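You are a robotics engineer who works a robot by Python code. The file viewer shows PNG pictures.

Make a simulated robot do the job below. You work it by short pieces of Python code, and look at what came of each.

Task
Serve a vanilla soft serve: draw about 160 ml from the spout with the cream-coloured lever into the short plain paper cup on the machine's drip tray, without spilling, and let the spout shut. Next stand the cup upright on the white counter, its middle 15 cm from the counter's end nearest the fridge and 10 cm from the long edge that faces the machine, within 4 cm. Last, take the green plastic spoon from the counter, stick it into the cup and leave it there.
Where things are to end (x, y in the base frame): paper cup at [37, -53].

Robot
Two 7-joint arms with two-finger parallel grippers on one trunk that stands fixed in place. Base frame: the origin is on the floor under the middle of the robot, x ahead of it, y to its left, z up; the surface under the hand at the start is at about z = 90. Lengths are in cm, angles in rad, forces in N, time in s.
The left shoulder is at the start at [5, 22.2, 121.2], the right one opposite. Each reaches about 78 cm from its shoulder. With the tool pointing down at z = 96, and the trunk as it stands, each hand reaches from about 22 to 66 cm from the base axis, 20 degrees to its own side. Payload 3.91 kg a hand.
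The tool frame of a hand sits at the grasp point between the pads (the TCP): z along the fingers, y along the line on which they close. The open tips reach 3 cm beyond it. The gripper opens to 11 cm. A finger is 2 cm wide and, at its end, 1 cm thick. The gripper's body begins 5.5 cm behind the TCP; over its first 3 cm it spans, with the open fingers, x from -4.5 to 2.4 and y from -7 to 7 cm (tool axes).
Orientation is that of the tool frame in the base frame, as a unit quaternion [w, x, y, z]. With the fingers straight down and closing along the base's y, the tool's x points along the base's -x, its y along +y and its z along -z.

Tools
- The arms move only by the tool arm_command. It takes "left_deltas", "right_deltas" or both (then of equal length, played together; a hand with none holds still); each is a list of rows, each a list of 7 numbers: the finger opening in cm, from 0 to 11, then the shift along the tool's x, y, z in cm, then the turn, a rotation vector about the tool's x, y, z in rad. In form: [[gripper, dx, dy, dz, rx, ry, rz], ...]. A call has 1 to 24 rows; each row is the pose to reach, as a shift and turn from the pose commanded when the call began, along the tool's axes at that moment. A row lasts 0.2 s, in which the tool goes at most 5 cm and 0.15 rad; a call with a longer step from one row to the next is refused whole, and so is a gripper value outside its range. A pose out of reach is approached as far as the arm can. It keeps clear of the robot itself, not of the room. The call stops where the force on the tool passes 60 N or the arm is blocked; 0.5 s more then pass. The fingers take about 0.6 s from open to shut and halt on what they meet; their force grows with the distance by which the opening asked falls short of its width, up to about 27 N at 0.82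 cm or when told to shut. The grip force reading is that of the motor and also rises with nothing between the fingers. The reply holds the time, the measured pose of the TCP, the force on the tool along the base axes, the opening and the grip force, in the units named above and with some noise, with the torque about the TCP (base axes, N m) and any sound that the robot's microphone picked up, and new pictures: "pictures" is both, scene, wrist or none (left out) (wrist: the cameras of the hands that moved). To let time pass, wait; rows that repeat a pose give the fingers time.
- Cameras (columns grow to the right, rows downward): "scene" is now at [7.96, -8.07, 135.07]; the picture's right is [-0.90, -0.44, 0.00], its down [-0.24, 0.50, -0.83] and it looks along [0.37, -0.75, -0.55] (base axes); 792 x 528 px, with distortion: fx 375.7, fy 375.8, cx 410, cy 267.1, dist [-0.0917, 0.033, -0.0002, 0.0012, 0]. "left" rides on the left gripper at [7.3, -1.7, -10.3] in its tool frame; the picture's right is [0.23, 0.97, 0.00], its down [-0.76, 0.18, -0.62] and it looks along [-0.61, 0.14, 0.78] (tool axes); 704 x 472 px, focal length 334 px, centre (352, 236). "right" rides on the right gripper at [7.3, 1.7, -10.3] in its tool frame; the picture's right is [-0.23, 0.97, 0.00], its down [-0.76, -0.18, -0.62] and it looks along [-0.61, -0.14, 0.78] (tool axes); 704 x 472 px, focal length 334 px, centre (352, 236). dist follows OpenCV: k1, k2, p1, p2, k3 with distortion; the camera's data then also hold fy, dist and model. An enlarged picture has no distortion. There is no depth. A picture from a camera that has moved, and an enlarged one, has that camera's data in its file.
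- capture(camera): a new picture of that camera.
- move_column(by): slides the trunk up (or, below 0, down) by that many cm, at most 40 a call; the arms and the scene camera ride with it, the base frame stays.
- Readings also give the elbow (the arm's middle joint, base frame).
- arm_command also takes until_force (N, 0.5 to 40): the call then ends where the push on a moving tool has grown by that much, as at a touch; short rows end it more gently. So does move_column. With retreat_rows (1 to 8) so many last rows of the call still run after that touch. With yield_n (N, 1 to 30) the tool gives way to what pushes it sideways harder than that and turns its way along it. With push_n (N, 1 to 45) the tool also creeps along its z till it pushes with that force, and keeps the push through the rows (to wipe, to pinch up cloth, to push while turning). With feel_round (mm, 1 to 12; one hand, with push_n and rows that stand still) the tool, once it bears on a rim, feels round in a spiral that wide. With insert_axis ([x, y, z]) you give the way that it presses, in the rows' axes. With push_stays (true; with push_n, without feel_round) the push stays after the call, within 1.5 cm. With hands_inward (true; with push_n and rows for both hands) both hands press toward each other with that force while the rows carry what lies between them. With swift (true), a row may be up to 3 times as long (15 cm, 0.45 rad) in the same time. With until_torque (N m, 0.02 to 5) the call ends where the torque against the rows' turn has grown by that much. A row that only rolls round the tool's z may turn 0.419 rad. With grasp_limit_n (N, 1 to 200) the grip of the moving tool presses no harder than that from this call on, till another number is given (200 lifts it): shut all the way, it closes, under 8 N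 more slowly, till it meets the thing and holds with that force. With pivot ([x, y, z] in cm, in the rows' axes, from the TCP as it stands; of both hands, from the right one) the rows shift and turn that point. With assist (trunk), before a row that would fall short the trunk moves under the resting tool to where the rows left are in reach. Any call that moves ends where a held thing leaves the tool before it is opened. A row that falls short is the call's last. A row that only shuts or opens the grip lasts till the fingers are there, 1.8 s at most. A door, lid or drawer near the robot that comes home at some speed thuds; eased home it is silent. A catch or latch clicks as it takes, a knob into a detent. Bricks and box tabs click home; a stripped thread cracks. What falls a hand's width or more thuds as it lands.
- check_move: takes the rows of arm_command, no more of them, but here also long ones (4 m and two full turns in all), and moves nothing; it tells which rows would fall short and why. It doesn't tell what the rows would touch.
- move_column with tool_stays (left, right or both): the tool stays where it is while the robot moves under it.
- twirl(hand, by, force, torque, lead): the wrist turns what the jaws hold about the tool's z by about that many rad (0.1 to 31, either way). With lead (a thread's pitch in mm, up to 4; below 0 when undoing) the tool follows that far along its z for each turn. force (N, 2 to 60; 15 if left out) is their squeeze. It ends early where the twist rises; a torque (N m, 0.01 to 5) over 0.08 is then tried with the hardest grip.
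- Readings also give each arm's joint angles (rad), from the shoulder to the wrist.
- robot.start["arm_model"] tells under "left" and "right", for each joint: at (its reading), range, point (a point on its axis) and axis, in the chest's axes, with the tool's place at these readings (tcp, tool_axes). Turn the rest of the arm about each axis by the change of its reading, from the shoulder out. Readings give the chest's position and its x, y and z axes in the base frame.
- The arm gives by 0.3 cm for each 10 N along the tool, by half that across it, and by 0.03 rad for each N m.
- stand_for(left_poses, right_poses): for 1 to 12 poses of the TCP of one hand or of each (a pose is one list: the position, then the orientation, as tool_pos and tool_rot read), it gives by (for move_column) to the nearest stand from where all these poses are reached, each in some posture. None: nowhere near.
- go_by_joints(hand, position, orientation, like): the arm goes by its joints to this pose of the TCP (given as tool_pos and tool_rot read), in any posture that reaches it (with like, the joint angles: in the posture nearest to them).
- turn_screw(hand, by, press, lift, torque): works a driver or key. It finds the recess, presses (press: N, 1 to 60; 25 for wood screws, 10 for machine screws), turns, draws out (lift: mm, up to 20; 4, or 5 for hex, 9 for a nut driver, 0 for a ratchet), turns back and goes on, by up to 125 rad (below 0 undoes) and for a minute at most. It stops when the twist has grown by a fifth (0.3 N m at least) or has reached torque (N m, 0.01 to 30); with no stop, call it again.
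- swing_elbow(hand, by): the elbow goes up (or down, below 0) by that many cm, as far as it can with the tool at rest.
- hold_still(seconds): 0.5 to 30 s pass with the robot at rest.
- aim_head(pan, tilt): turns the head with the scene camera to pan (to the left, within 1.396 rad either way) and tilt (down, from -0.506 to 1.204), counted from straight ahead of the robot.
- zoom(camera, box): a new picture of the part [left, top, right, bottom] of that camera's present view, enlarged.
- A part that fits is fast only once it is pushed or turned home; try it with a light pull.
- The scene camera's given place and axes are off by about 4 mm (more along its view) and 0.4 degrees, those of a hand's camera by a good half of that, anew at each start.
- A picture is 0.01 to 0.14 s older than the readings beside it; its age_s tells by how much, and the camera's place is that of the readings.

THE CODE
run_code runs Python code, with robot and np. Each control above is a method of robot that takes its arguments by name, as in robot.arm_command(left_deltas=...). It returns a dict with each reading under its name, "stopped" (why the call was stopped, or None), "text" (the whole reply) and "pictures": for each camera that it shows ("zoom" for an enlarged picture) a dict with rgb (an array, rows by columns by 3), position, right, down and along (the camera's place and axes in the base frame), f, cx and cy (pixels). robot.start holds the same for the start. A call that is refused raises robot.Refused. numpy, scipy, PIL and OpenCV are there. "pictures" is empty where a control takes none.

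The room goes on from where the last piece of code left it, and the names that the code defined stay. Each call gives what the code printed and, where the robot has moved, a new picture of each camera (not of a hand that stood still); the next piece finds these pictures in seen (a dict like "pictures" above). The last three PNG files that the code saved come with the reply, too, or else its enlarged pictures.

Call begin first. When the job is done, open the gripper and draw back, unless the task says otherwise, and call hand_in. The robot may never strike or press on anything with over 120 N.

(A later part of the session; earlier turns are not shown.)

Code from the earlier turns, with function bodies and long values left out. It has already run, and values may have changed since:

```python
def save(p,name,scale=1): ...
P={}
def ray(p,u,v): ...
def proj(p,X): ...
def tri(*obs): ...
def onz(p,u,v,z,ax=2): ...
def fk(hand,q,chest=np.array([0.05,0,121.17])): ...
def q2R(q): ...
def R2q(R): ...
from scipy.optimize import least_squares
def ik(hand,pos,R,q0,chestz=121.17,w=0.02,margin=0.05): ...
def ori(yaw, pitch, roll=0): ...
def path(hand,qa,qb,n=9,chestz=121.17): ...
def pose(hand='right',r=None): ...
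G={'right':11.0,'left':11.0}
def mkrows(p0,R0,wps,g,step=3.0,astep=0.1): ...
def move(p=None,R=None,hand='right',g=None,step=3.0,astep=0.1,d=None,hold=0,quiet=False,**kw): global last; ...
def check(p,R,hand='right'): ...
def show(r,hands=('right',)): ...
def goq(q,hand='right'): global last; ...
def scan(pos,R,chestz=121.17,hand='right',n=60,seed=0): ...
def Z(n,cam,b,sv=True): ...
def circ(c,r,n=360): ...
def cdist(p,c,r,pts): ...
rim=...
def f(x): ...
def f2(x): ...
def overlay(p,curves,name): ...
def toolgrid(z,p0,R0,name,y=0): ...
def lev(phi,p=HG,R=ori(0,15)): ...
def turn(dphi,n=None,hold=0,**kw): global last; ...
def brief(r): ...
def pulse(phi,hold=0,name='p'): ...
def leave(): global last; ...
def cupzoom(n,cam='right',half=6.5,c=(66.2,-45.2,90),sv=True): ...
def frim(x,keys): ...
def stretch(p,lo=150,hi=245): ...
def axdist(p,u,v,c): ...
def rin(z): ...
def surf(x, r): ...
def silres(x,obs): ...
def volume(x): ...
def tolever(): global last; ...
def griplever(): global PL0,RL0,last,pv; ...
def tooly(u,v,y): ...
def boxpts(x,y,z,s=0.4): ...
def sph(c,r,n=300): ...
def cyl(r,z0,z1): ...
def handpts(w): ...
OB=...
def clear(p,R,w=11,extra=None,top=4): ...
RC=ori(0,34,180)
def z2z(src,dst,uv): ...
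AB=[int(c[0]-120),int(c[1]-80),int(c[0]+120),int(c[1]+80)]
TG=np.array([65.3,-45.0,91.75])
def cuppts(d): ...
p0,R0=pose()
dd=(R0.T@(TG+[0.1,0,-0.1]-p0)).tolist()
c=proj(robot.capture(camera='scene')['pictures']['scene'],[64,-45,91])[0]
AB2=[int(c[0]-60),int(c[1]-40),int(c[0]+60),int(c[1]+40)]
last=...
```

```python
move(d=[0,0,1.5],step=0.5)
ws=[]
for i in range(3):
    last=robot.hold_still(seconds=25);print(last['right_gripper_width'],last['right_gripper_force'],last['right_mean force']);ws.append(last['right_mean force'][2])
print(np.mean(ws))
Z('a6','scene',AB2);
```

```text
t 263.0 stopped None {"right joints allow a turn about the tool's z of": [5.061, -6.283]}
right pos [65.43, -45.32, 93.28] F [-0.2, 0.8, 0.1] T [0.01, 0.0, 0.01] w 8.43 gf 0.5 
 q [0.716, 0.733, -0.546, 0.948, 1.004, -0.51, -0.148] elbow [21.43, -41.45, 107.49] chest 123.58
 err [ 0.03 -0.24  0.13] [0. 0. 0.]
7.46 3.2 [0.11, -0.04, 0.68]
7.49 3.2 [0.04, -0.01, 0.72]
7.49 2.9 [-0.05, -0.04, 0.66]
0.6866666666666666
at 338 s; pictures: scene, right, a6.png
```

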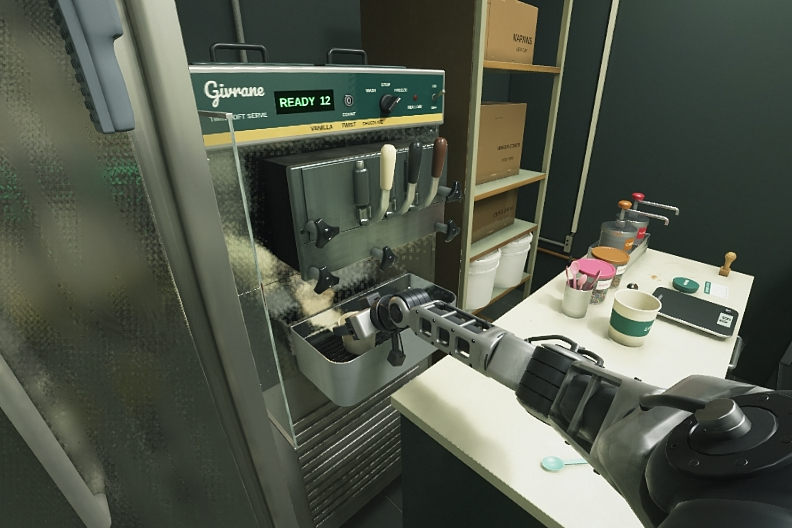

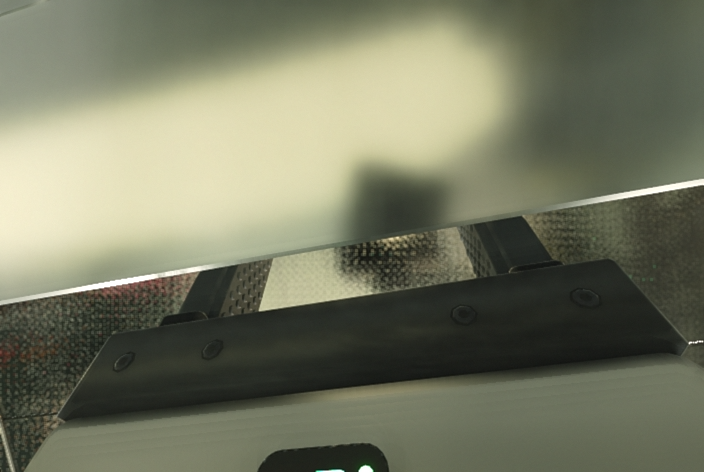

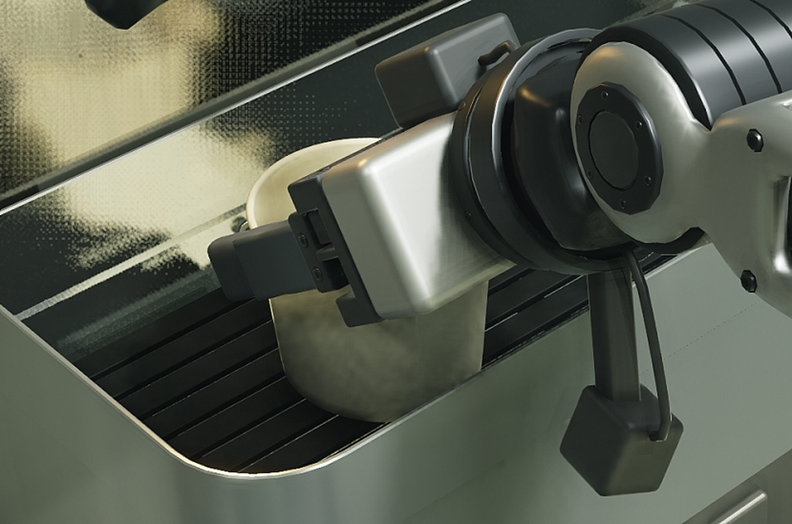

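```python
G['right']=10.8
last=robot.arm_command(right_deltas=[[10.8,0,0,0,0,0,0]]*4,grasp_limit_n=200);show(last)
move(TG+[-6,0,5.6],RC,step=1,until_force=3)
z=Z('a7','scene',AB2,False);overlay(z,[circ([66.15,-45.15,92.0],4.58,80),circ([66.15,-45.15,85.6],3.6,60)],'a7.png')
z=Z('a8','right',[240,90,480,250])
```

```text
t 339.1 stopped None {'left_mean force': [-0.06, 0.01, -0.02], 'right_mean force': [-0.17, 0.02, 0.12], "right joints allow a turn about the tool's z of": [5.061, -6.283]}
right pos [65.38, -45.31, 93.3] F [-0.3, -0.5, 0.4] T [0.03, -0.03, 0.0] w 10.79 gf 0.1 
 q [0.712, 0.735, -0.545, 0.951, 1.005, -0.508, -0.147] elbow [21.02, -41.65, 107.55] chest 123.58
t 342.5 stopped None {"right joints allow a turn about the tool's z of": [5.236, -5.236]}
right pos [59.35, -44.88, 97.35] F [-0.6, 0.3, 0.1] T [0.0, 0.01, 0.0] w 10.79 gf 0.0 
 q [0.475, 0.953, -0.433, 1.4, 0.876, -0.621, 0.169] elbow [14.66, -46.03, 108.6] chest 123.58
 err [0.05 0.12 0.  ] [0.  0.1 0.2]
at 343 s; pictures: scene, right, a7.png, a8.png
```

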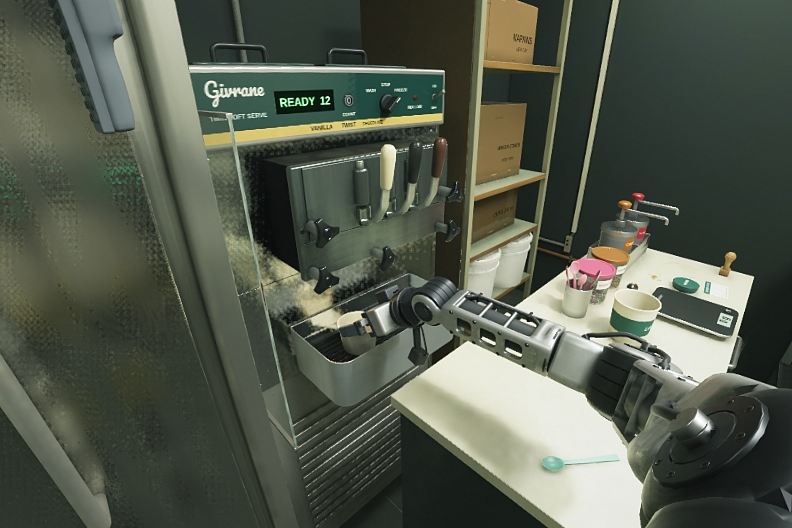

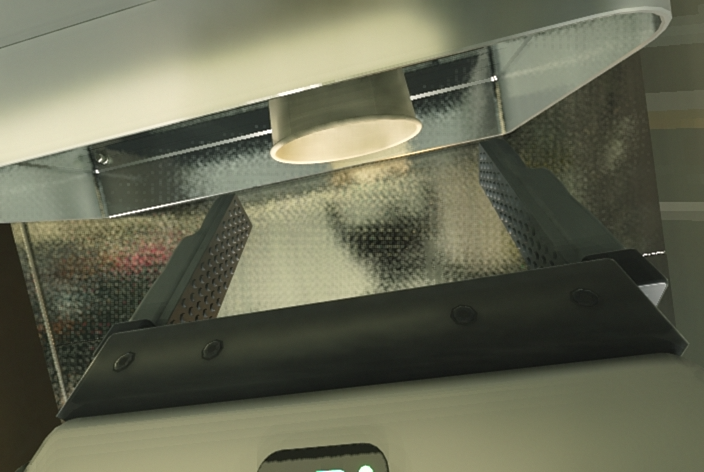

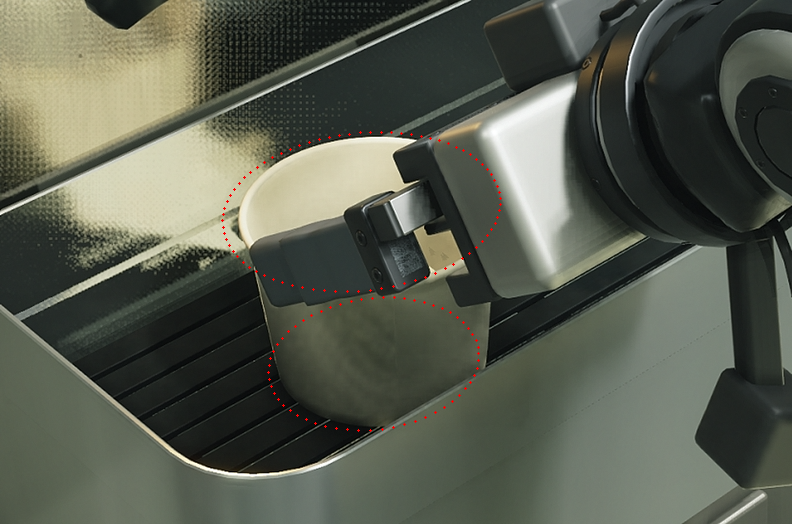

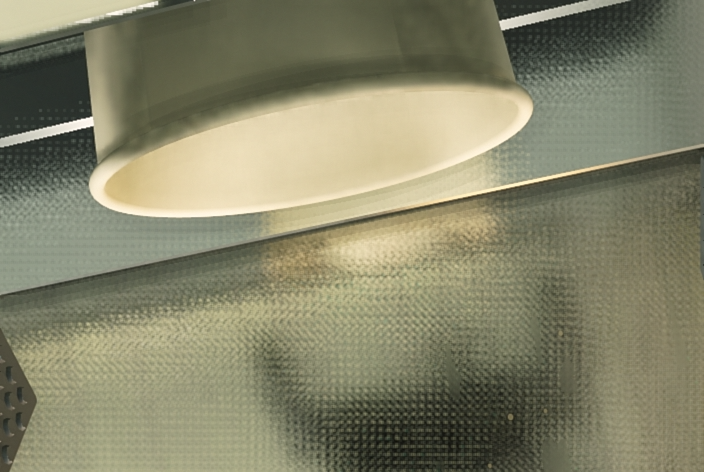

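```python
rim['a2']=[(80,330),(110,283),(230,226),(400,186),(500,181),(600,195),(629,228),(590,275),(450,335),(300,366),(200,372),(110,360)]
rim['a8']=[(89,185),(110,155),(220,110),(350,82),(440,76),(510,84),(533,105),(505,141),(400,184),(280,209),(180,217),(110,209)]
for k in('a2','a8'):
    s=least_squares(lambda x:cdist(P[k],x,4.52,rim[k]),[66,-45,92.8],diff_step=1e-4);print(k,s.x,np.abs(s.fun).mean())
```

```text
a2 [ 65.563 -44.745  93.041] 4.523873658258039
a8 [ 66.563 -45.077  92.819] 4.334754076713096
at 343 s; pictures: none, as the robot has not moved
```

```python
for k,(a,b) in dict(a2=((80,330),(629,228)),a8=((89,185),(533,105))).items():
    o,d1=ray(P[k],*a);_,d2=ray(P[k],*b);d=d1+d2;d/=np.linalg.norm(d);L=4.53/np.sin(np.arccos(d1@d2)/2);print(k,o+L*d,onz(P[k],(a[0]+b[0])/2,(a[1]+b[1])/2,66,0))
TG=np.array([65.4,-45.3,91.5])
move(TG+[-1,0,1.5],RC,step=0.8,until_force=2.5,quiet=True)
if not last['stopped']: move(TG,RC,step=0.5,until_force=2.5)
for w in (9.6,9.0,8.6,8.2,7.8):
    G['right']=w;last=robot.arm_command(right_deltas=[[w,0,0,0,0,0,0]]*5);print(w,last['right_gripper_width'],last['right_gripper_force'],last['right_mean force'])
```

```text
a2 [ 66.13  -44.78   92.716] [ 66.    -44.713  92.751]
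a8 [ 67.198 -45.123  92.435] [ 66.    -44.967  92.702]
t 346.9 stopped None {"right joints allow a turn about the tool's z of": [5.061, -3.142]}
right pos [65.33, -45.17, 91.37] F [0.3, 0.4, 0.0] T [-0.04, 0.0, -0.02] w 10.79 gf 0.1 
 q [0.714, 0.702, -0.546, 0.88, 1.056, -0.471, -0.223] elbow [21.58, -40.77, 106.84] chest 123.58
 err [-0.07  0.13 -0.13] [-0.1  0.1 -0.3]
9.6 9.62 0.0 [0.13, 0.0, -0.04]
9.0 8.96 0.2 [-0.09, 0.11, 0.1]
8.6 8.56 0.2 [-0.09, 0.24, -0.17]
8.2 8.21 0.7 [-0.08, 0.38, -0.03]
7.8 7.74 2.0 [0.08, 0.22, 0.36]
at 353 s; pictures: scene, right
```

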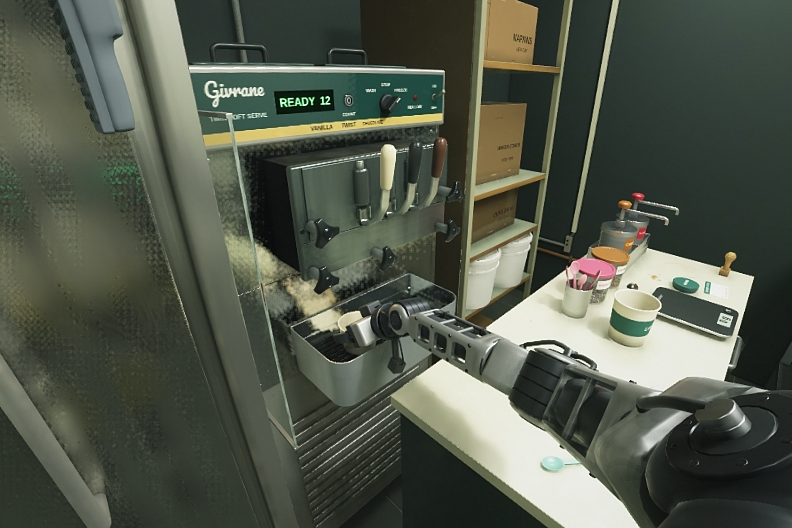

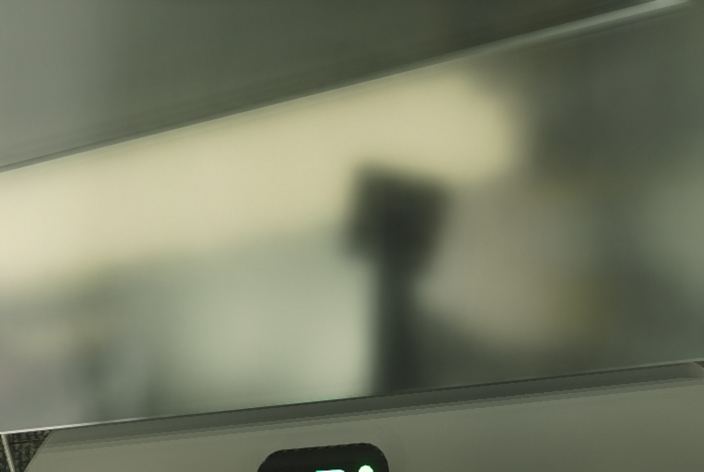

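```python
G['right']=7.45;last=robot.arm_command(right_deltas=[[7.45,0,0,0,0,0,0]]*5);print(last['right_gripper_width'],last['right_gripper_force'],last['right_mean force'])
Z('a9','scene',AB2)
move(d=[0,0,1.6],step=0.4)
def weigh(n=3,s=25):
    global last
    ws=[]
    for i in range(n):
        last=robot.hold_still(seconds=s);print(last['right_gripper_width'],last['right_gripper_force'],last['right_mean force']);ws.append(last['right_mean force'][2])
    print('mean Fz',np.mean(ws));return np.mean(ws)
last=robot.hold_still(seconds=1)
W1=weigh(3)
Z('a10','scene',AB2);
```

```text
7.48 3.3 [-0.1, 0.02, 0.63]
t 355.8 stopped None {"right joints allow a turn about the tool's z of": [5.061, -3.142]}
right pos [65.46, -45.37, 92.94] F [0.1, 0.0, -0.9] T [0.01, -0.01, 0.03] w 7.48 gf 2.6 
 q [0.717, 0.726, -0.539, 0.934, 1.019, -0.511, -0.168] elbow [21.27, -41.45, 107.37] chest 123.58
 err [ 0.14 -0.22 -0.08] [-0.1  0.2 -0.1]
7.48 2.4 [-0.03, -0.05, -0.91]
7.48 2.7 [-0.04, -0.01, -0.92]
7.48 2.4 [-0.02, 0.04, -0.88]
mean Fz -0.9033333333333333
at 432 s; pictures: scene, right, a9.png, a10.png
```

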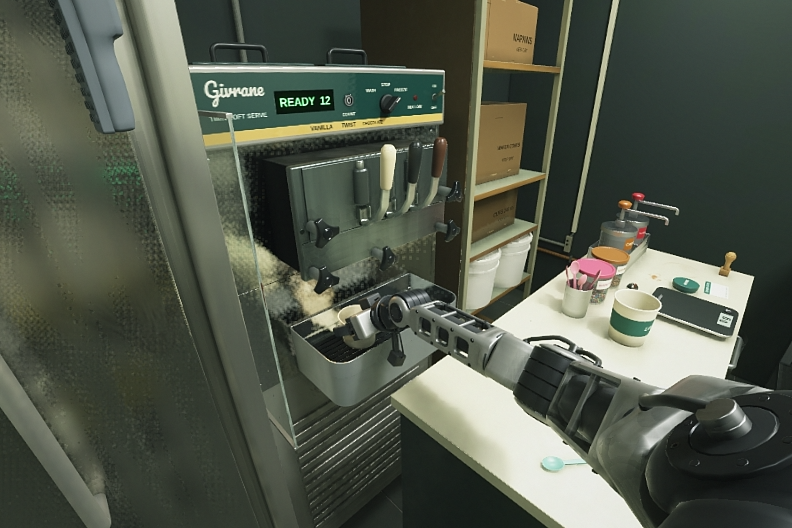

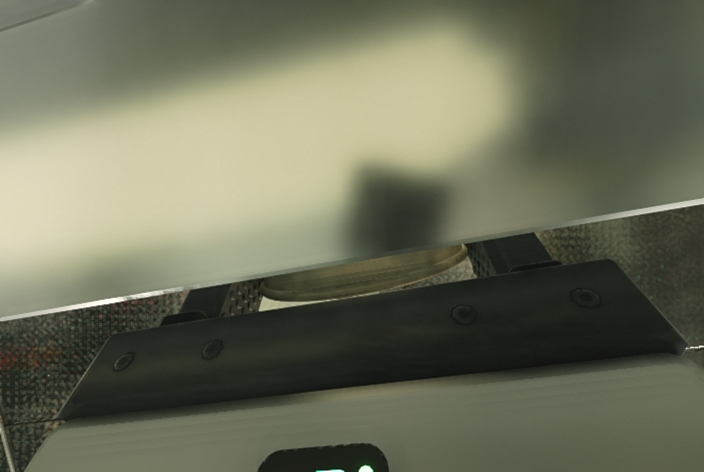

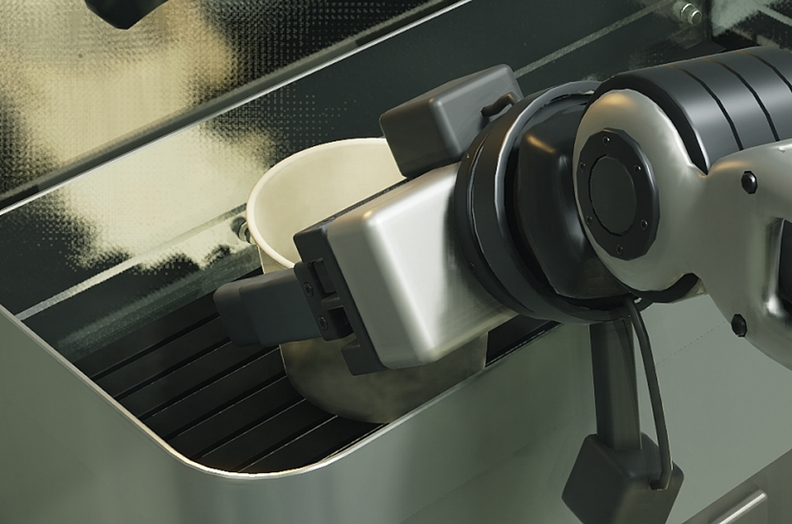

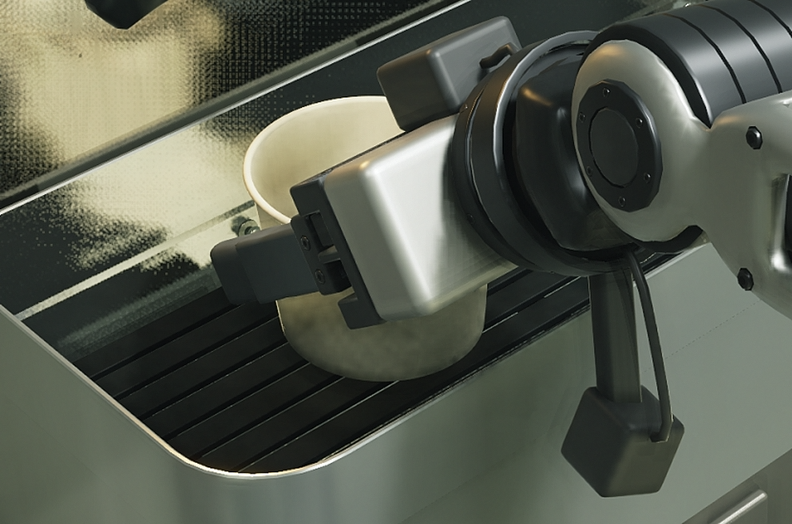

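```python
move([65.3,-45.05,91.9],RC,step=0.4,quiet=True)
move(d=[0,0,-0.9],step=0.15,until_force=1.3)
last=robot.hold_still(seconds=1.5);print(last['right_mean force'])
for w in(8.2,9,10.8):
    G['right']=w;last=robot.arm_command(right_deltas=[[w,0,0,0,0,0,0]]*2)
move(TG+[-1,0.2,1.8],RC,step=1,until_force=3,quiet=True)
move(TG+[-9,0.2,7.5],RC,step=1,until_force=3,quiet=True)
move([46,-52,108],RC,step=2)
cupzoom('s1','scene',7);
```

```text
t 434.6 stopped stopped in row 7 (right hand): the force on the tool changed by as much as was asked; the commanded pose now lies on the row's line, as far along as the tool got {"right joints allow a turn about the tool's z of": [5.061, -6.283], 'stopped in row 7 (right hand)': "the force on the tool changed by as much as was asked; the commanded pose now lies on the row's line, as far along as the tool got"}
right pos [65.25, -45.06, 91.31] F [0.5, 1.1, -0.5] T [0.03, 0.0, 0.01] w 7.48 gf 2.3 
 q [0.702, 0.705, -0.541, 0.906, 1.028, -0.476, -0.19] elbow [21.41, -40.7, 106.73] chest 123.58
 err [ 0.06 -0.06  0.38] [0. 0. 0.]
[-0.2, 0.22, -0.14]
t 446.6 stopped None {"right joints allow a turn about the tool's z of": [3.84, -6.283]}
right pos [46.04, -51.86, 108.25] F [-0.3, -0.5, 0.0] T [-0.01, 0.0, -0.03] w 10.76 gf 0.1 
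 q [0.04, 1.981, -0.6, 1.808, 1.127, 0.009, 0.778] elbow [6.07, -49.98, 134.6] chest 123.58
 err [0.04 0.14 0.25] [ 0.   0.1 -0. ]
at 447 s; pictures: scene, right, s1.png
```

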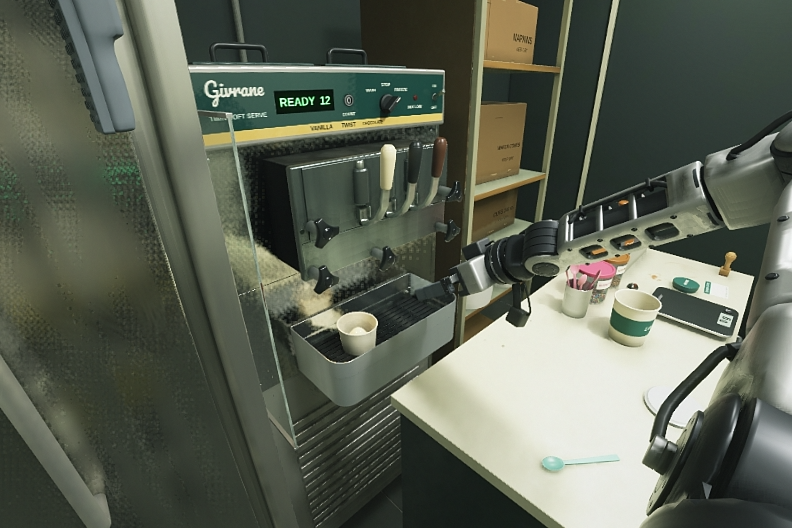

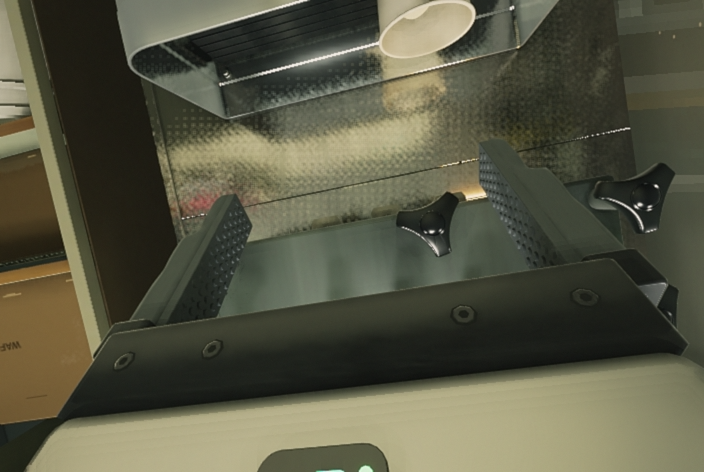

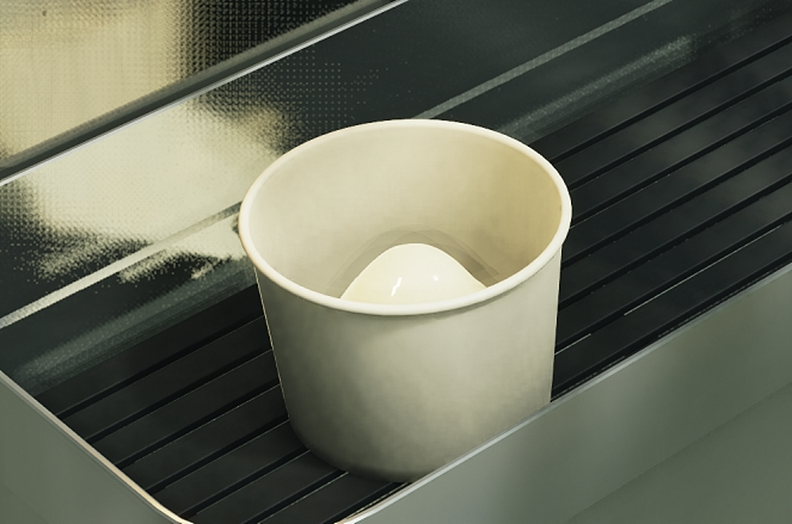

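```python
move([43,-52,116],ori(-5,20,180),quiet=True)
for rl in(90,0): move([43,-52,116],ori(-5,20,rl),step=4,astep=0.14)
RV=ori(0,35);TV=np.array([60.5,-39.4,97.2])
for d in [(-12,0,6),(-6,0,2),(-3,0,0.5),(0,0,0)]: print(d,clear(TV+d,RV,0.3))
print(TV+RV@[7.3,1.7,-10.3])
```

```text
t 450.5 stopped None {"right joints allow a turn about the tool's z of": [4.189, -4.887]}
right pos [42.71, -52.56, 116.13] F [-0.2, 0.1, -0.1] T [-0.04, 0.0, 0.03] w 10.76 gf 0.0 
 q [0.735, 2.025, -1.065, 1.997, -0.08, -0.103, 0.323] elbow [-2.17, -49.49, 132.79] chest 123.63
 err [-0.29 -0.56  0.13] [ 0.1 -0.1  0.2]
t 453.2 stopped None {"right joints allow a turn about the tool's z of": [5.76, -3.316]}
right pos [42.99, -51.69, 115.95] F [0.7, 0.3, 1.4] T [0.01, 0.0, 0.01] w 10.76 gf 0.1 
 q [0.443, 2.11, -0.906, 2.019, -0.801, -0.211, -0.41] elbow [0.15, -48.65, 136.81] chest 123.57
 err [-0.01  0.31 -0.05] [ 0.  -0.1 -0. ]
(-12, 0, 6) [(7.2, 'fing', 'knobL'), (7.5, 'cam', 'levers'), (8.2, 'fing', 'knobM'), (9.4, 'post', 'levers')]
(-6, 0, 2) [(3.1, 'cam', 'levers'), (3.7, 'fing', 'wall'), (5.0, 'post', 'levers'), (5.2, 'fing', 'wallL')]
(-3, 0, 0.5) [(3.1, 'cam', 'levers'), (3.1, 'fing', 'wall'), (3.6, 'cam', 'knobL'), (3.7, 'cam', 'knobM')]
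(0, 0, 0) [(2.1, 'cam', 'knobL'), (2.2, 'cam', 'knobM'), (3.0, 'post', 'knobL'), (3.2, 'body', 'knobM')]
[ 56.25  -41.1   109.088]
at 453 s; pictures: scene, right
```

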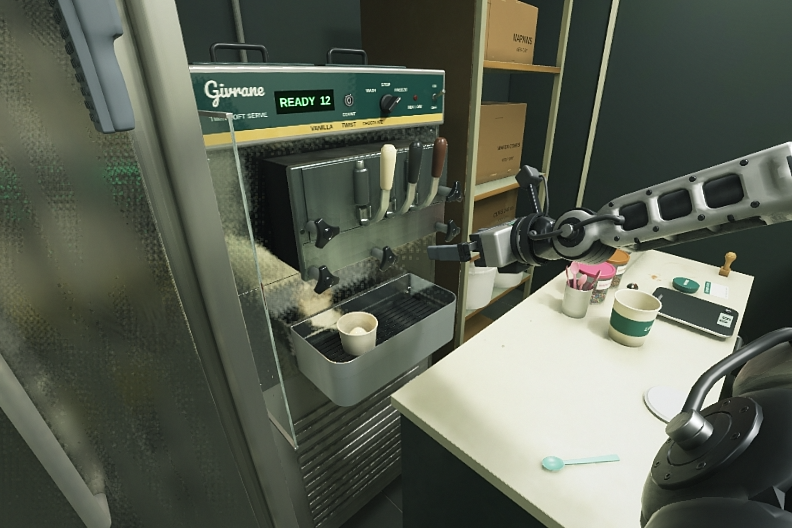

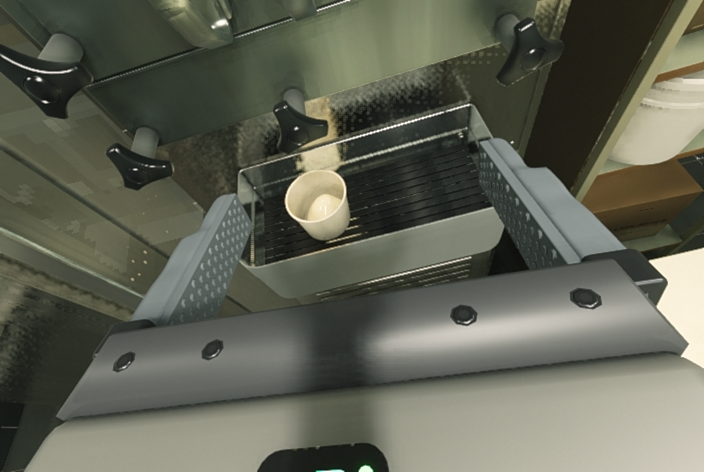

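```python
last=robot.swing_elbow(hand='right',by=-15);show(last)
move(TV+[-14,-2,6],RV,g=0.3,step=2)
move(TV+[-6,0,1.5],RV,step=1.5,until_force=3,quiet=True)
move(TV+[-0.5,0,0],RV,step=0.8,until_force=3)
cupzoom('v4',half=5.5,c=(66.1,-45.15,90.5));
save(stretch(P['v4'],140,255),'e3.png',1.5)
```

```text
t 455.7 stopped None {'right hand out of reach, approached as far as the arm can': 'row 1'}
right pos [42.91, -51.84, 115.87] F [0.6, 0.3, 0.2] T [-0.03, 0.02, 0.0] w 10.76 gf 0.0 
 q [1.339, 1.934, -1.457, 2.018, 0.96, -0.276, -2.456] elbow [-3.21, -50.81, 126.11] chest 123.68
t 458.0 stopped None {"right joints allow a turn about the tool's z of": [5.061, -0.873]}
right pos [46.48, -41.32, 103.3] F [0.6, 0.4, -0.3] T [-0.01, 0.01, 0.02] w 0.33 gf 0.0 
 q [1.372, 1.611, -1.719, 2.061, 0.55, -0.518, -2.068] elbow [5.7, -52.05, 123.42] chest 123.69
 err [-0.02  0.08  0.1 ] [-0.1 -0.2  0.1]
t 464.9 stopped None {"right joints allow a turn about the tool's z of": [6.283, -1.92]}
right pos [60.01, -39.53, 96.99] F [-0.6, -0.3, 0.2] T [0.0, 0.01, 0.01] w 0.33 gf 0.0 
 q [1.312, 1.107, -1.742, 1.482, 0.541, -0.403, -1.995] elbow [19.37, -48.16, 119.4] chest 123.68
 err [ 0.01 -0.13 -0.21] [0.2 0.2 0.1]
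at 465 s; pictures: scene, right, v4.png, e3.png
```

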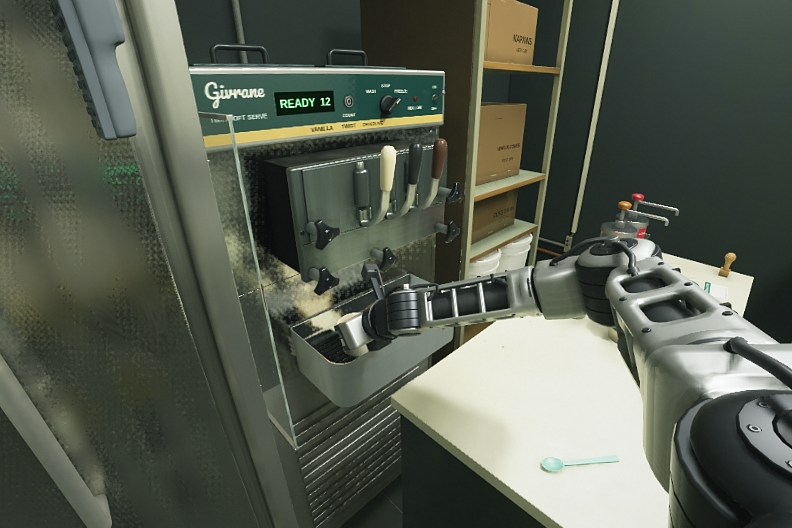

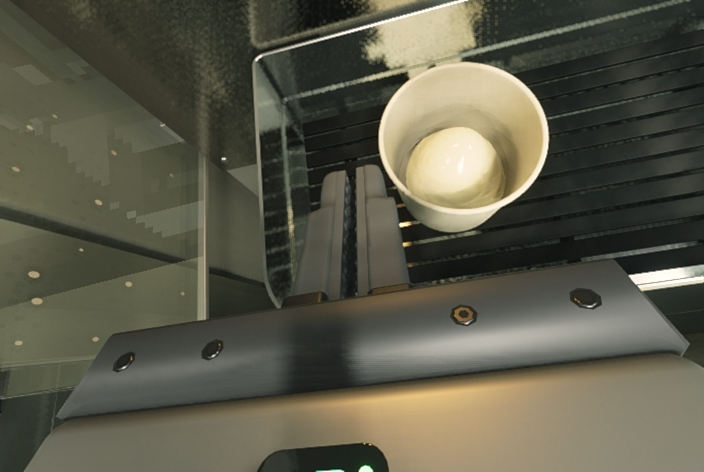

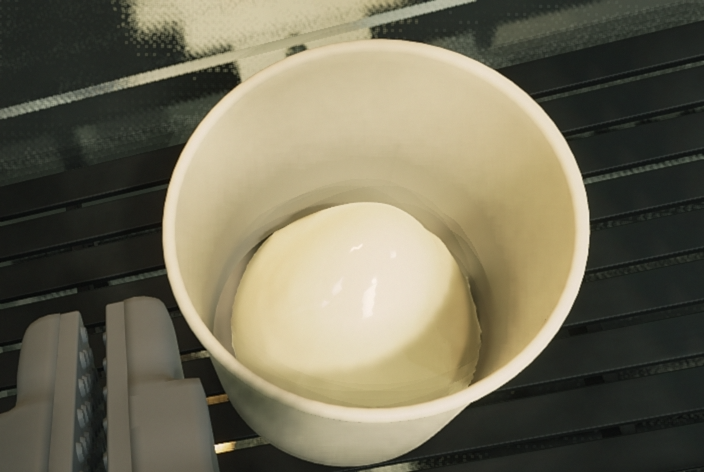

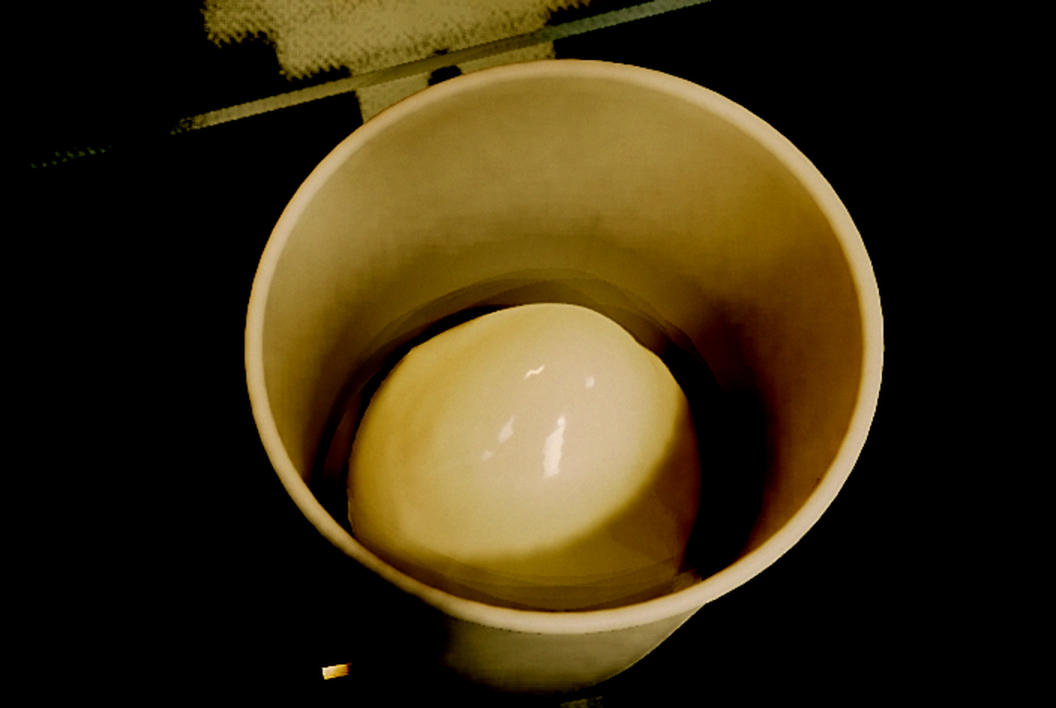

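```python
rim['v4']=[(163,230),(180,155),(240,80),(330,42),(400,40),(480,62),(550,120),(586,200),(585,270),(550,340),(480,396),(400,419),(330,419),(250,392),(190,330)]
s=least_squares(lambda x:cdist(P['v4'],x,4.56,rim['v4']),[66,-45.1,92.1],diff_step=1e-4);print(s.x,s.fun.round(1));C4=s.x
q=dict(P['v4']);q['rgb']=stretch(P['v4'],40,220)
save(q['rgb'][150:430,190:530],'e4.png',3)
dz=C4[2]-92.1
overlay(q,[circ([C4[0],C4[1],z+dz],rin(z),90) for z in(86.6,88.6)],'e5.png')
```

```text
[ 65.708 -45.155  91.875] [8.3 2.9 5.6 6.8 4.3 1.5 4.5 6.2 2.4 1.3 3.9 3.1 3.6 2.8 5. ]
at 465 s; pictures: e4.png, e5.png
```

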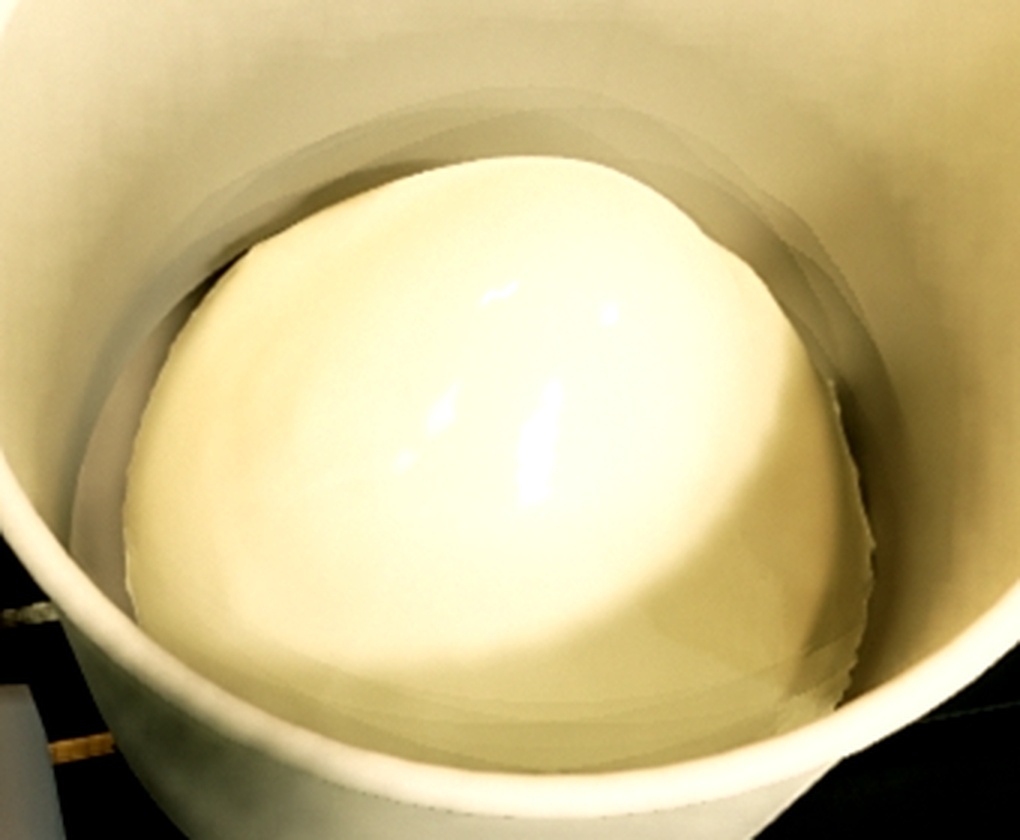

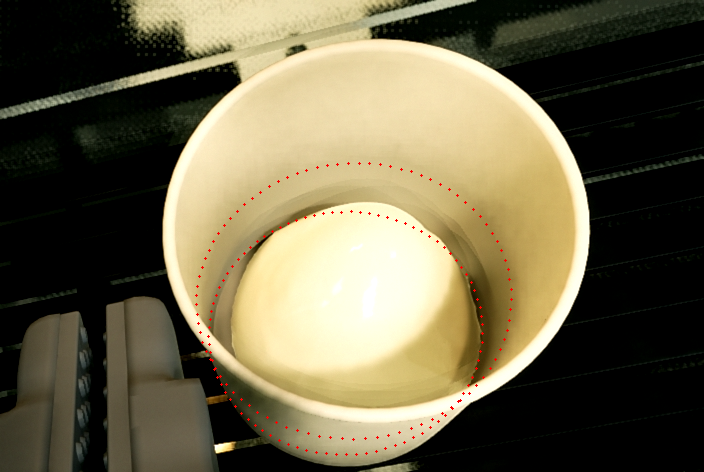

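```python
from scipy.ndimage import map_coordinates,gaussian_filter
def rimedges(k,c0,r0=4.56,n=48,skip=None):
    p=P[k];g=gaussian_filter(p['rgb'].astype(float).mean(2),0.8);out=[]
    for a in np.linspace(0,2*np.pi,n,endpoint=False):
        rr=np.linspace(r0-0.5,r0+0.5,101);uv=proj(p,np.c_[c0[0]+rr*np.cos(a),c0[1]+rr*np.sin(a),np.full(101,c0[2])])
        v=map_coordinates(g,[uv[:,1],uv[:,0]],order=1,mode='nearest');dv=np.gradient(v);i=np.argmin(dv)
        if dv[i]<-2.0 and 3<i<97: out.append(uv[i])
    return np.array(out)
CC={}
for k,c0 in dict(v1=[66.1,-45.15,92.05],v2=[66.1,-45.15,92.05],v4=[65.7,-45.15,91.9],p3b=[66.15,-45.1,92.0],s1=[66.15,-45.1,92.0]).items():
    c=np.array(c0)
    for it in range(2):
        e=rimedges(k,c)
        s=least_squares(lambda x:cdist(P[k],[x[0],x[1],c[2]],x[2],e),[c[0],c[1],4.56],diff_step=1e-4,loss='soft_l1');c=np.array([s.x[0],s.x[1],c[2]])
    X=np.array([onz(P[k],*uv,c[2]) for uv in e]);rad=np.linalg.norm(X[:,:2]-c[:2],axis=1);ang=np.degrees(np.arctan2(X[:,1]-c[1],X[:,0]-c[0]))
    print(k,c,s.x[2].round(3),len(e),np.abs(s.fun).mean().round(2));CC[k]=(c,s.x[2])
    if k in('v2','v4'): print([(int(a),round(float(r_),2)) for a,r_ in zip(ang,rad)][::2])
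save(stretch(P['v2'],120,255)[150:370,220:520],'e6.png',3.4)
save(stretch(P['s1'],120,255)[210:330,310:520],'e7.png',4.5)
```

```text
v1 [ 66.165 -45.103  92.05 ] 4.606 47 0.62
v2 [ 66.066 -45.162  92.05 ] 4.592 47 0.87
[(0, 4.58), (15, 4.57), (30, 4.62), (45, 4.6), (60, 4.58), (75, 4.58), (90, 4.59), (105, 4.58), (120, 4.6), (134, 4.82), (149, 4.59), (164, 4.58), (179, 4.6), (-165, 4.59), (-150, 4.59), (-127, 4.59), (-112, 4.59), (-97, 4.58), (-82, 4.59), (-67, 4.6), (-52, 4.6), (-37, 4.59), (-22, 4.58), (-7, 4.58)]
v4 [ 65.69  -45.183  91.9  ] 4.531 48 4.59
[(0, 4.66), (15, 4.64), (30, 4.63), (45, 4.55), (60, 4.47), (75, 4.42), (89, 4.41), (104, 4.42), (119, 4.46), (134, 5.02), (149, 4.55), (164, 4.62), (179, 4.66), (-165, 4.66), (-150, 4.6), (-135, 4.53), (-120, 4.47), (-104, 4.42), (-89, 4.42), (-74, 4.45), (-59, 4.5), (-44, 4.56), (-29, 4.63), (-14, 4.69)]
p3b [ 65.952 -45.165  92.   ] 4.549 47 1.0
s1 [ 65.635 -45.072  92.   ] 4.419 48 3.1
at 465 s; pictures: e6.png, e7.png
```

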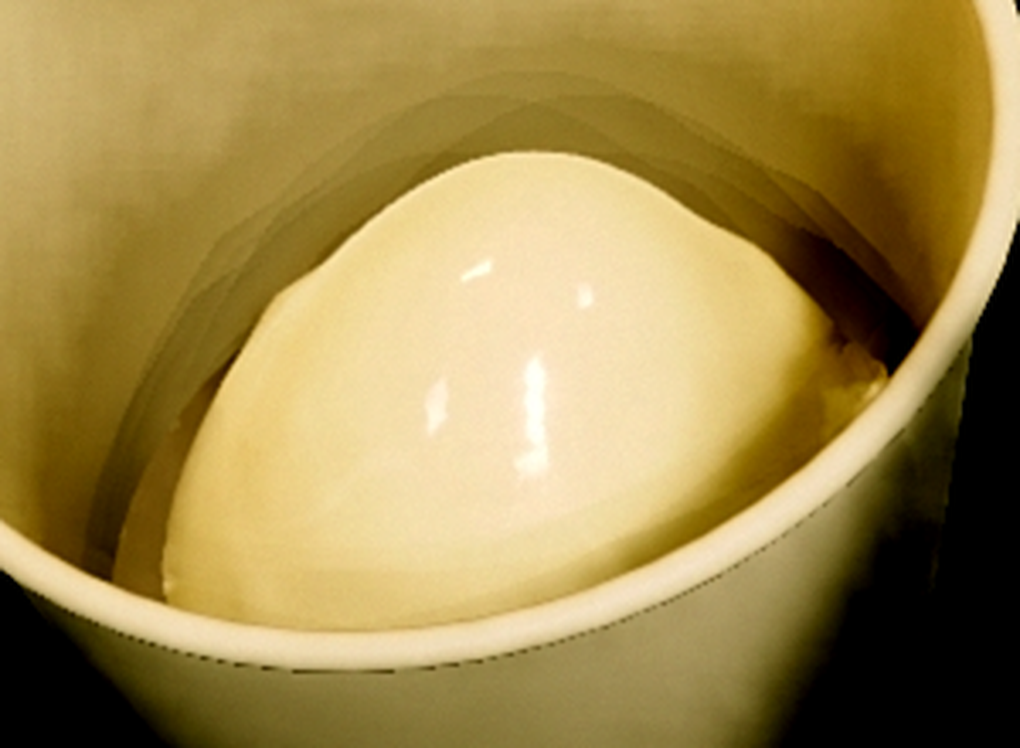

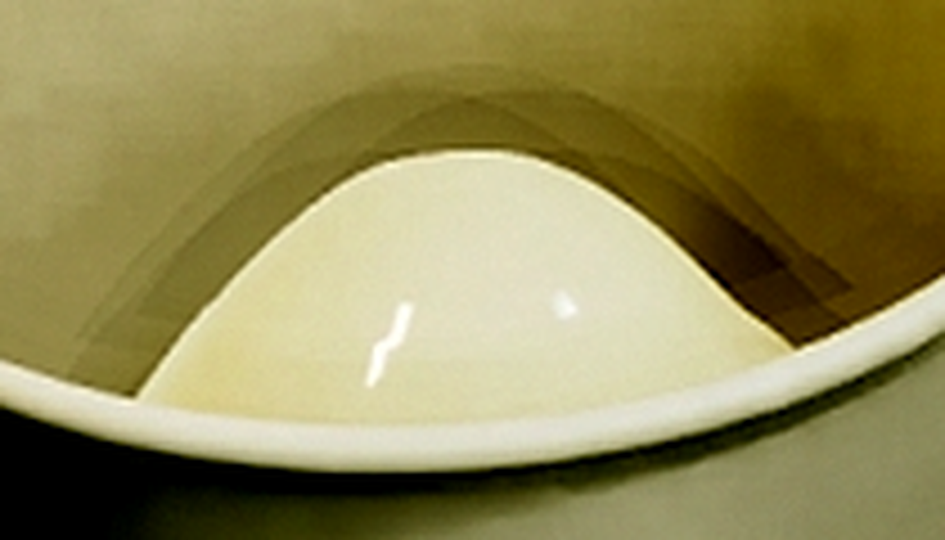

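```python
sil={'v2':[(220+x/3.4,150+y/3.4) for x,y in [(165,590),(170,520),(190,450),(215,390),(250,335),(280,295),(325,262),(380,210),(440,170),(500,153),(550,152),(610,168),(660,195),(705,222),(750,242),(800,290),(832,325)]],
's1':[(310+x/4.5,210+y/4.5) for x,y in [(137,398),(180,340),(250,260),(320,197),(390,162),(470,150),(540,160),(610,190),(680,250),(740,310),(795,349)]],
'v4':[(190+x/3,150+y/3) for x,y in [(135,615),(125,520),(145,410),(190,320),(250,250),(330,205),(430,170),(520,155),(600,167),(660,198),(705,235),(755,270),(800,345),(835,395),(860,480),(872,560),(855,660)]]}
cen={'v2':CC['v2'][0],'v4':CC['v4'][0],'s1':CC['s1'][0]+[0.25,-0.15,-0.2]}
s=least_squares(lambda x:cdist(P['s1'],x,4.54,rimedges('s1',CC['s1'][0])),[66,-45.2,91.8],diff_step=1e-4);cen['s1']=s.x;print(s.x)
RAYS=[]
for k,pts in sil.items():
    for uv in pts:
        o,d=ray(P[k],*uv);RAYS.append((o-cen[k]+[0,0,5.45],d))   # cup frame: floor z=0
from scipy.interpolate import PchipInterpolator
FR=np.array([0,0.2,0.4,0.6,0.8,0.93,1.0])
def radius(x,h): # x: H, base xy, top xy, radii
    f=np.clip(h/x[0],0,1);rr=PchipInterpolator(FR,np.r_[x[5:11]**2,0])(f)
    return np.sqrt(np.clip(rr,0,None)),x[1]+(x[3]-x[1])*f,x[2]+(x[4]-x[2])*f
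def res(x):
    h=np.linspace(0,x[0],120);r_,cx,cy=radius(x,h);out=[]
    for o,d in RAYS:
        t=(h-o[2])/d[2];out.append(np.max(r_-np.hypot(o[0]+t*d[0]-cx,o[1]+t*d[1]-cy)))
    return np.r_[out,0.05*np.diff(x[5:10],2)]
for H0 in(3.2,3.8,4.4):
    s=least_squares(res,[H0,0,-0.3,0,-0.3,3.35,3.0,2.5,2.0,1.3,0.7],diff_step=1e-3)
    h=np.linspace(0,s.x[0],400);print(s.x.round(2),np.abs(s.fun).mean().round(3),'V',np.trapezoid(np.pi*radius(s.x,h)[0]**2,h).round(1))
```

```text
[ 67.013 -46.054  90.82 ]
[ 3.71  0.11 -0.22  1.   -0.57  3.35  2.99  2.32  1.78  1.06 -0.15] 0.038 V 55.8
[ 3.61  0.12 -0.22  0.98 -0.57  3.35  3.    2.36  1.82  1.15  0.46] 0.038 V 55.9
[ 3.36  0.11 -0.22  0.93 -0.55  3.35  3.04  2.44  1.94  1.35  0.82] 0.038 V 55.7
at 465 s; pictures: none, as the robot has not moved
```

```python
s=least_squares(lambda x:cdist(P['p3b'],x,4.59,rimedges('p3b',CC['p3b'][0])),[66,-45.2,91.8],diff_step=1e-4,loss='soft_l1');print(s.x,np.abs(s.fun).mean());cen['p3b']=s.x
save(stretch(P['p3b'],120,255)[200:320,310:520],'e8.png',4.5)
sil2={k:sil[k] for k in('v2','v4')};sil2['p3b']=[(335,291),(345,278),(360,261),(376,247),(392,238),(413,234),(430,236),(445,243),(461,255),(476,269),(490,279)]
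RAYS=[]
for k,pts in sil2.items():
    for uv in pts:
        o,d=ray(P[k],*uv);RAYS.append((o-cen[k]+[0,0,5.45],d))
for H0 in(3.2,3.8,4.4):
    s=least_squares(res,[H0,0,-0.3,0,-0.3,3.35,3.0,2.5,2.0,1.3,0.7],diff_step=1e-3)
    h=np.linspace(0,s.x[0],400);print(s.x.round(2),np.abs(s.fun).mean().round(3),'V',np.trapezoid(np.pi*radius(s.x,h)[0]**2,h).round(1))
for k in('p1a','p2a','p3a','p4a','p5a'):
    g=P[k]['rgb'].astype(float);print(k,P[k]['f'])
save(np.hstack([P[k]['rgb'][95:410,370:445] for k in('p1a','p2a','p3a','p4a','p5a')]),'streams.png',3)
```

```text
[ 66.427 -45.5    91.595] 1.021761992339742
[ 3.42  0.08 -0.22  0.73 -0.52  3.35  3.06  2.57  2.02  1.46  0.92] 0.036 V 60.0
[ 3.76  0.09 -0.22  0.8  -0.55  3.35  3.02  2.45  1.86  1.18 -0.02] 0.036 V 59.8
[ 3.4   0.08 -0.22  0.72 -0.52  3.35  3.06  2.58  2.03  1.48  0.95] 0.036 V 59.9
p1a 1533.6
p2a 1533.6
p3a 1533.6
p4a 1533.6
p5a 1533.6
at 465 s; pictures: e8.png, streams.png
```

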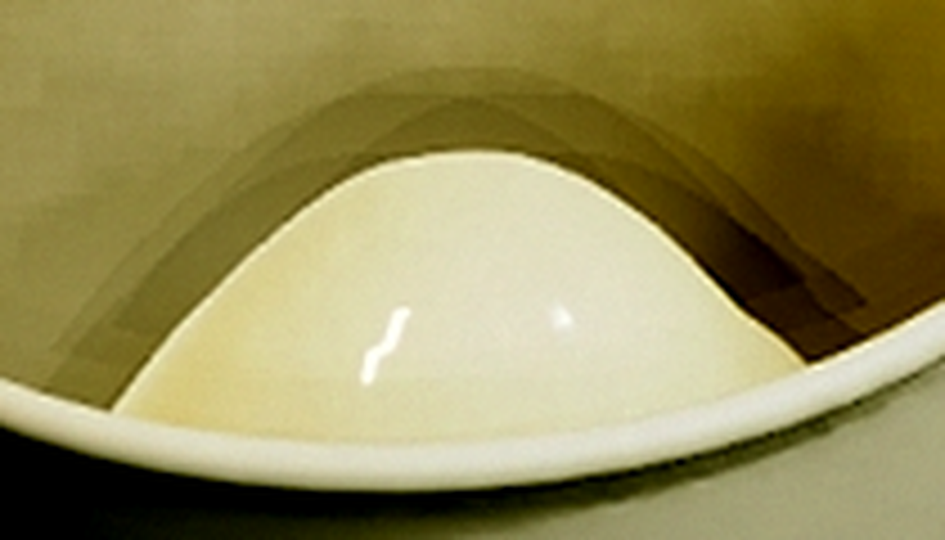

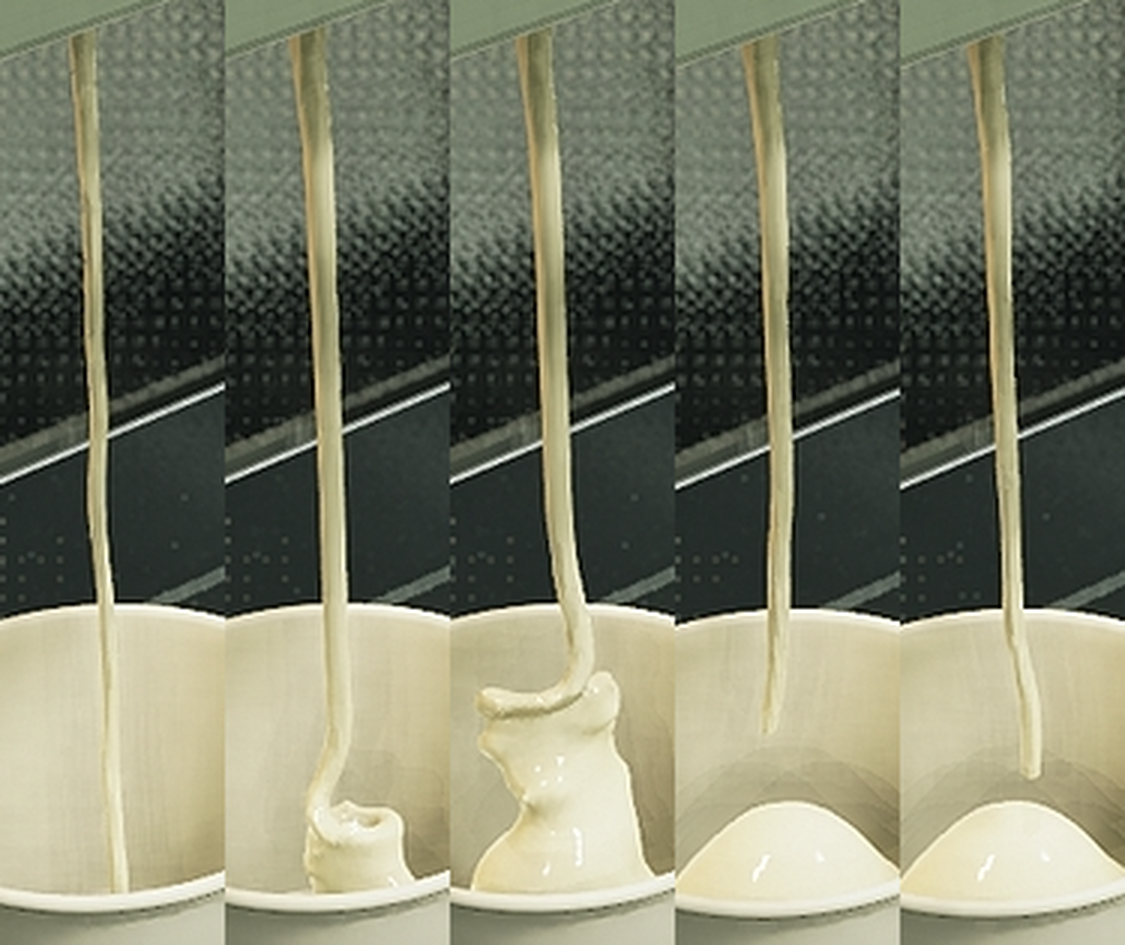

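```python
move(TV+[-7,0,1.5],RV,step=1.5,quiet=True)
move(TV+[-14,-3,7],RV,step=2,quiet=True)
r=robot.aim_head(pan=-0.68,tilt=0.42)
tolever()
```

```text
t 472.0 stopped None {"right joints allow a turn about the tool's z of": [5.585, -0.349]}
right pos [46.05, -45.21, 128.41] F [-0.7, 0.1, 0.5] T [0.0, 0.0, 0.02] w 4.2 gf 0.1 
 q [1.396, 1.782, -1.072, 2.053, 1.239, -0.616, -2.616] elbow [0.83, -51.85, 125.17] chest 123.51
 err [ 0.05  0.09 -0.09] [ 0.2  0.2 -0.1]
t 475.2 stopped None {"right joints allow a turn about the tool's z of": [5.585, -0.349]}
right pos [54.98, -45.35, 126.68] F [-0.8, 0.1, 0.2] T [-0.01, -0.03, -0.01] w 4.2 gf 0.2 
 q [1.344, 1.475, -1.059, 1.778, 1.091, -0.62, -2.628] elbow [9.8, -51.49, 123.66] chest 123.52
 err [-0.12  0.    0.03] [ 0. -0.  0.]
at 475 s; pictures: scene, right
```

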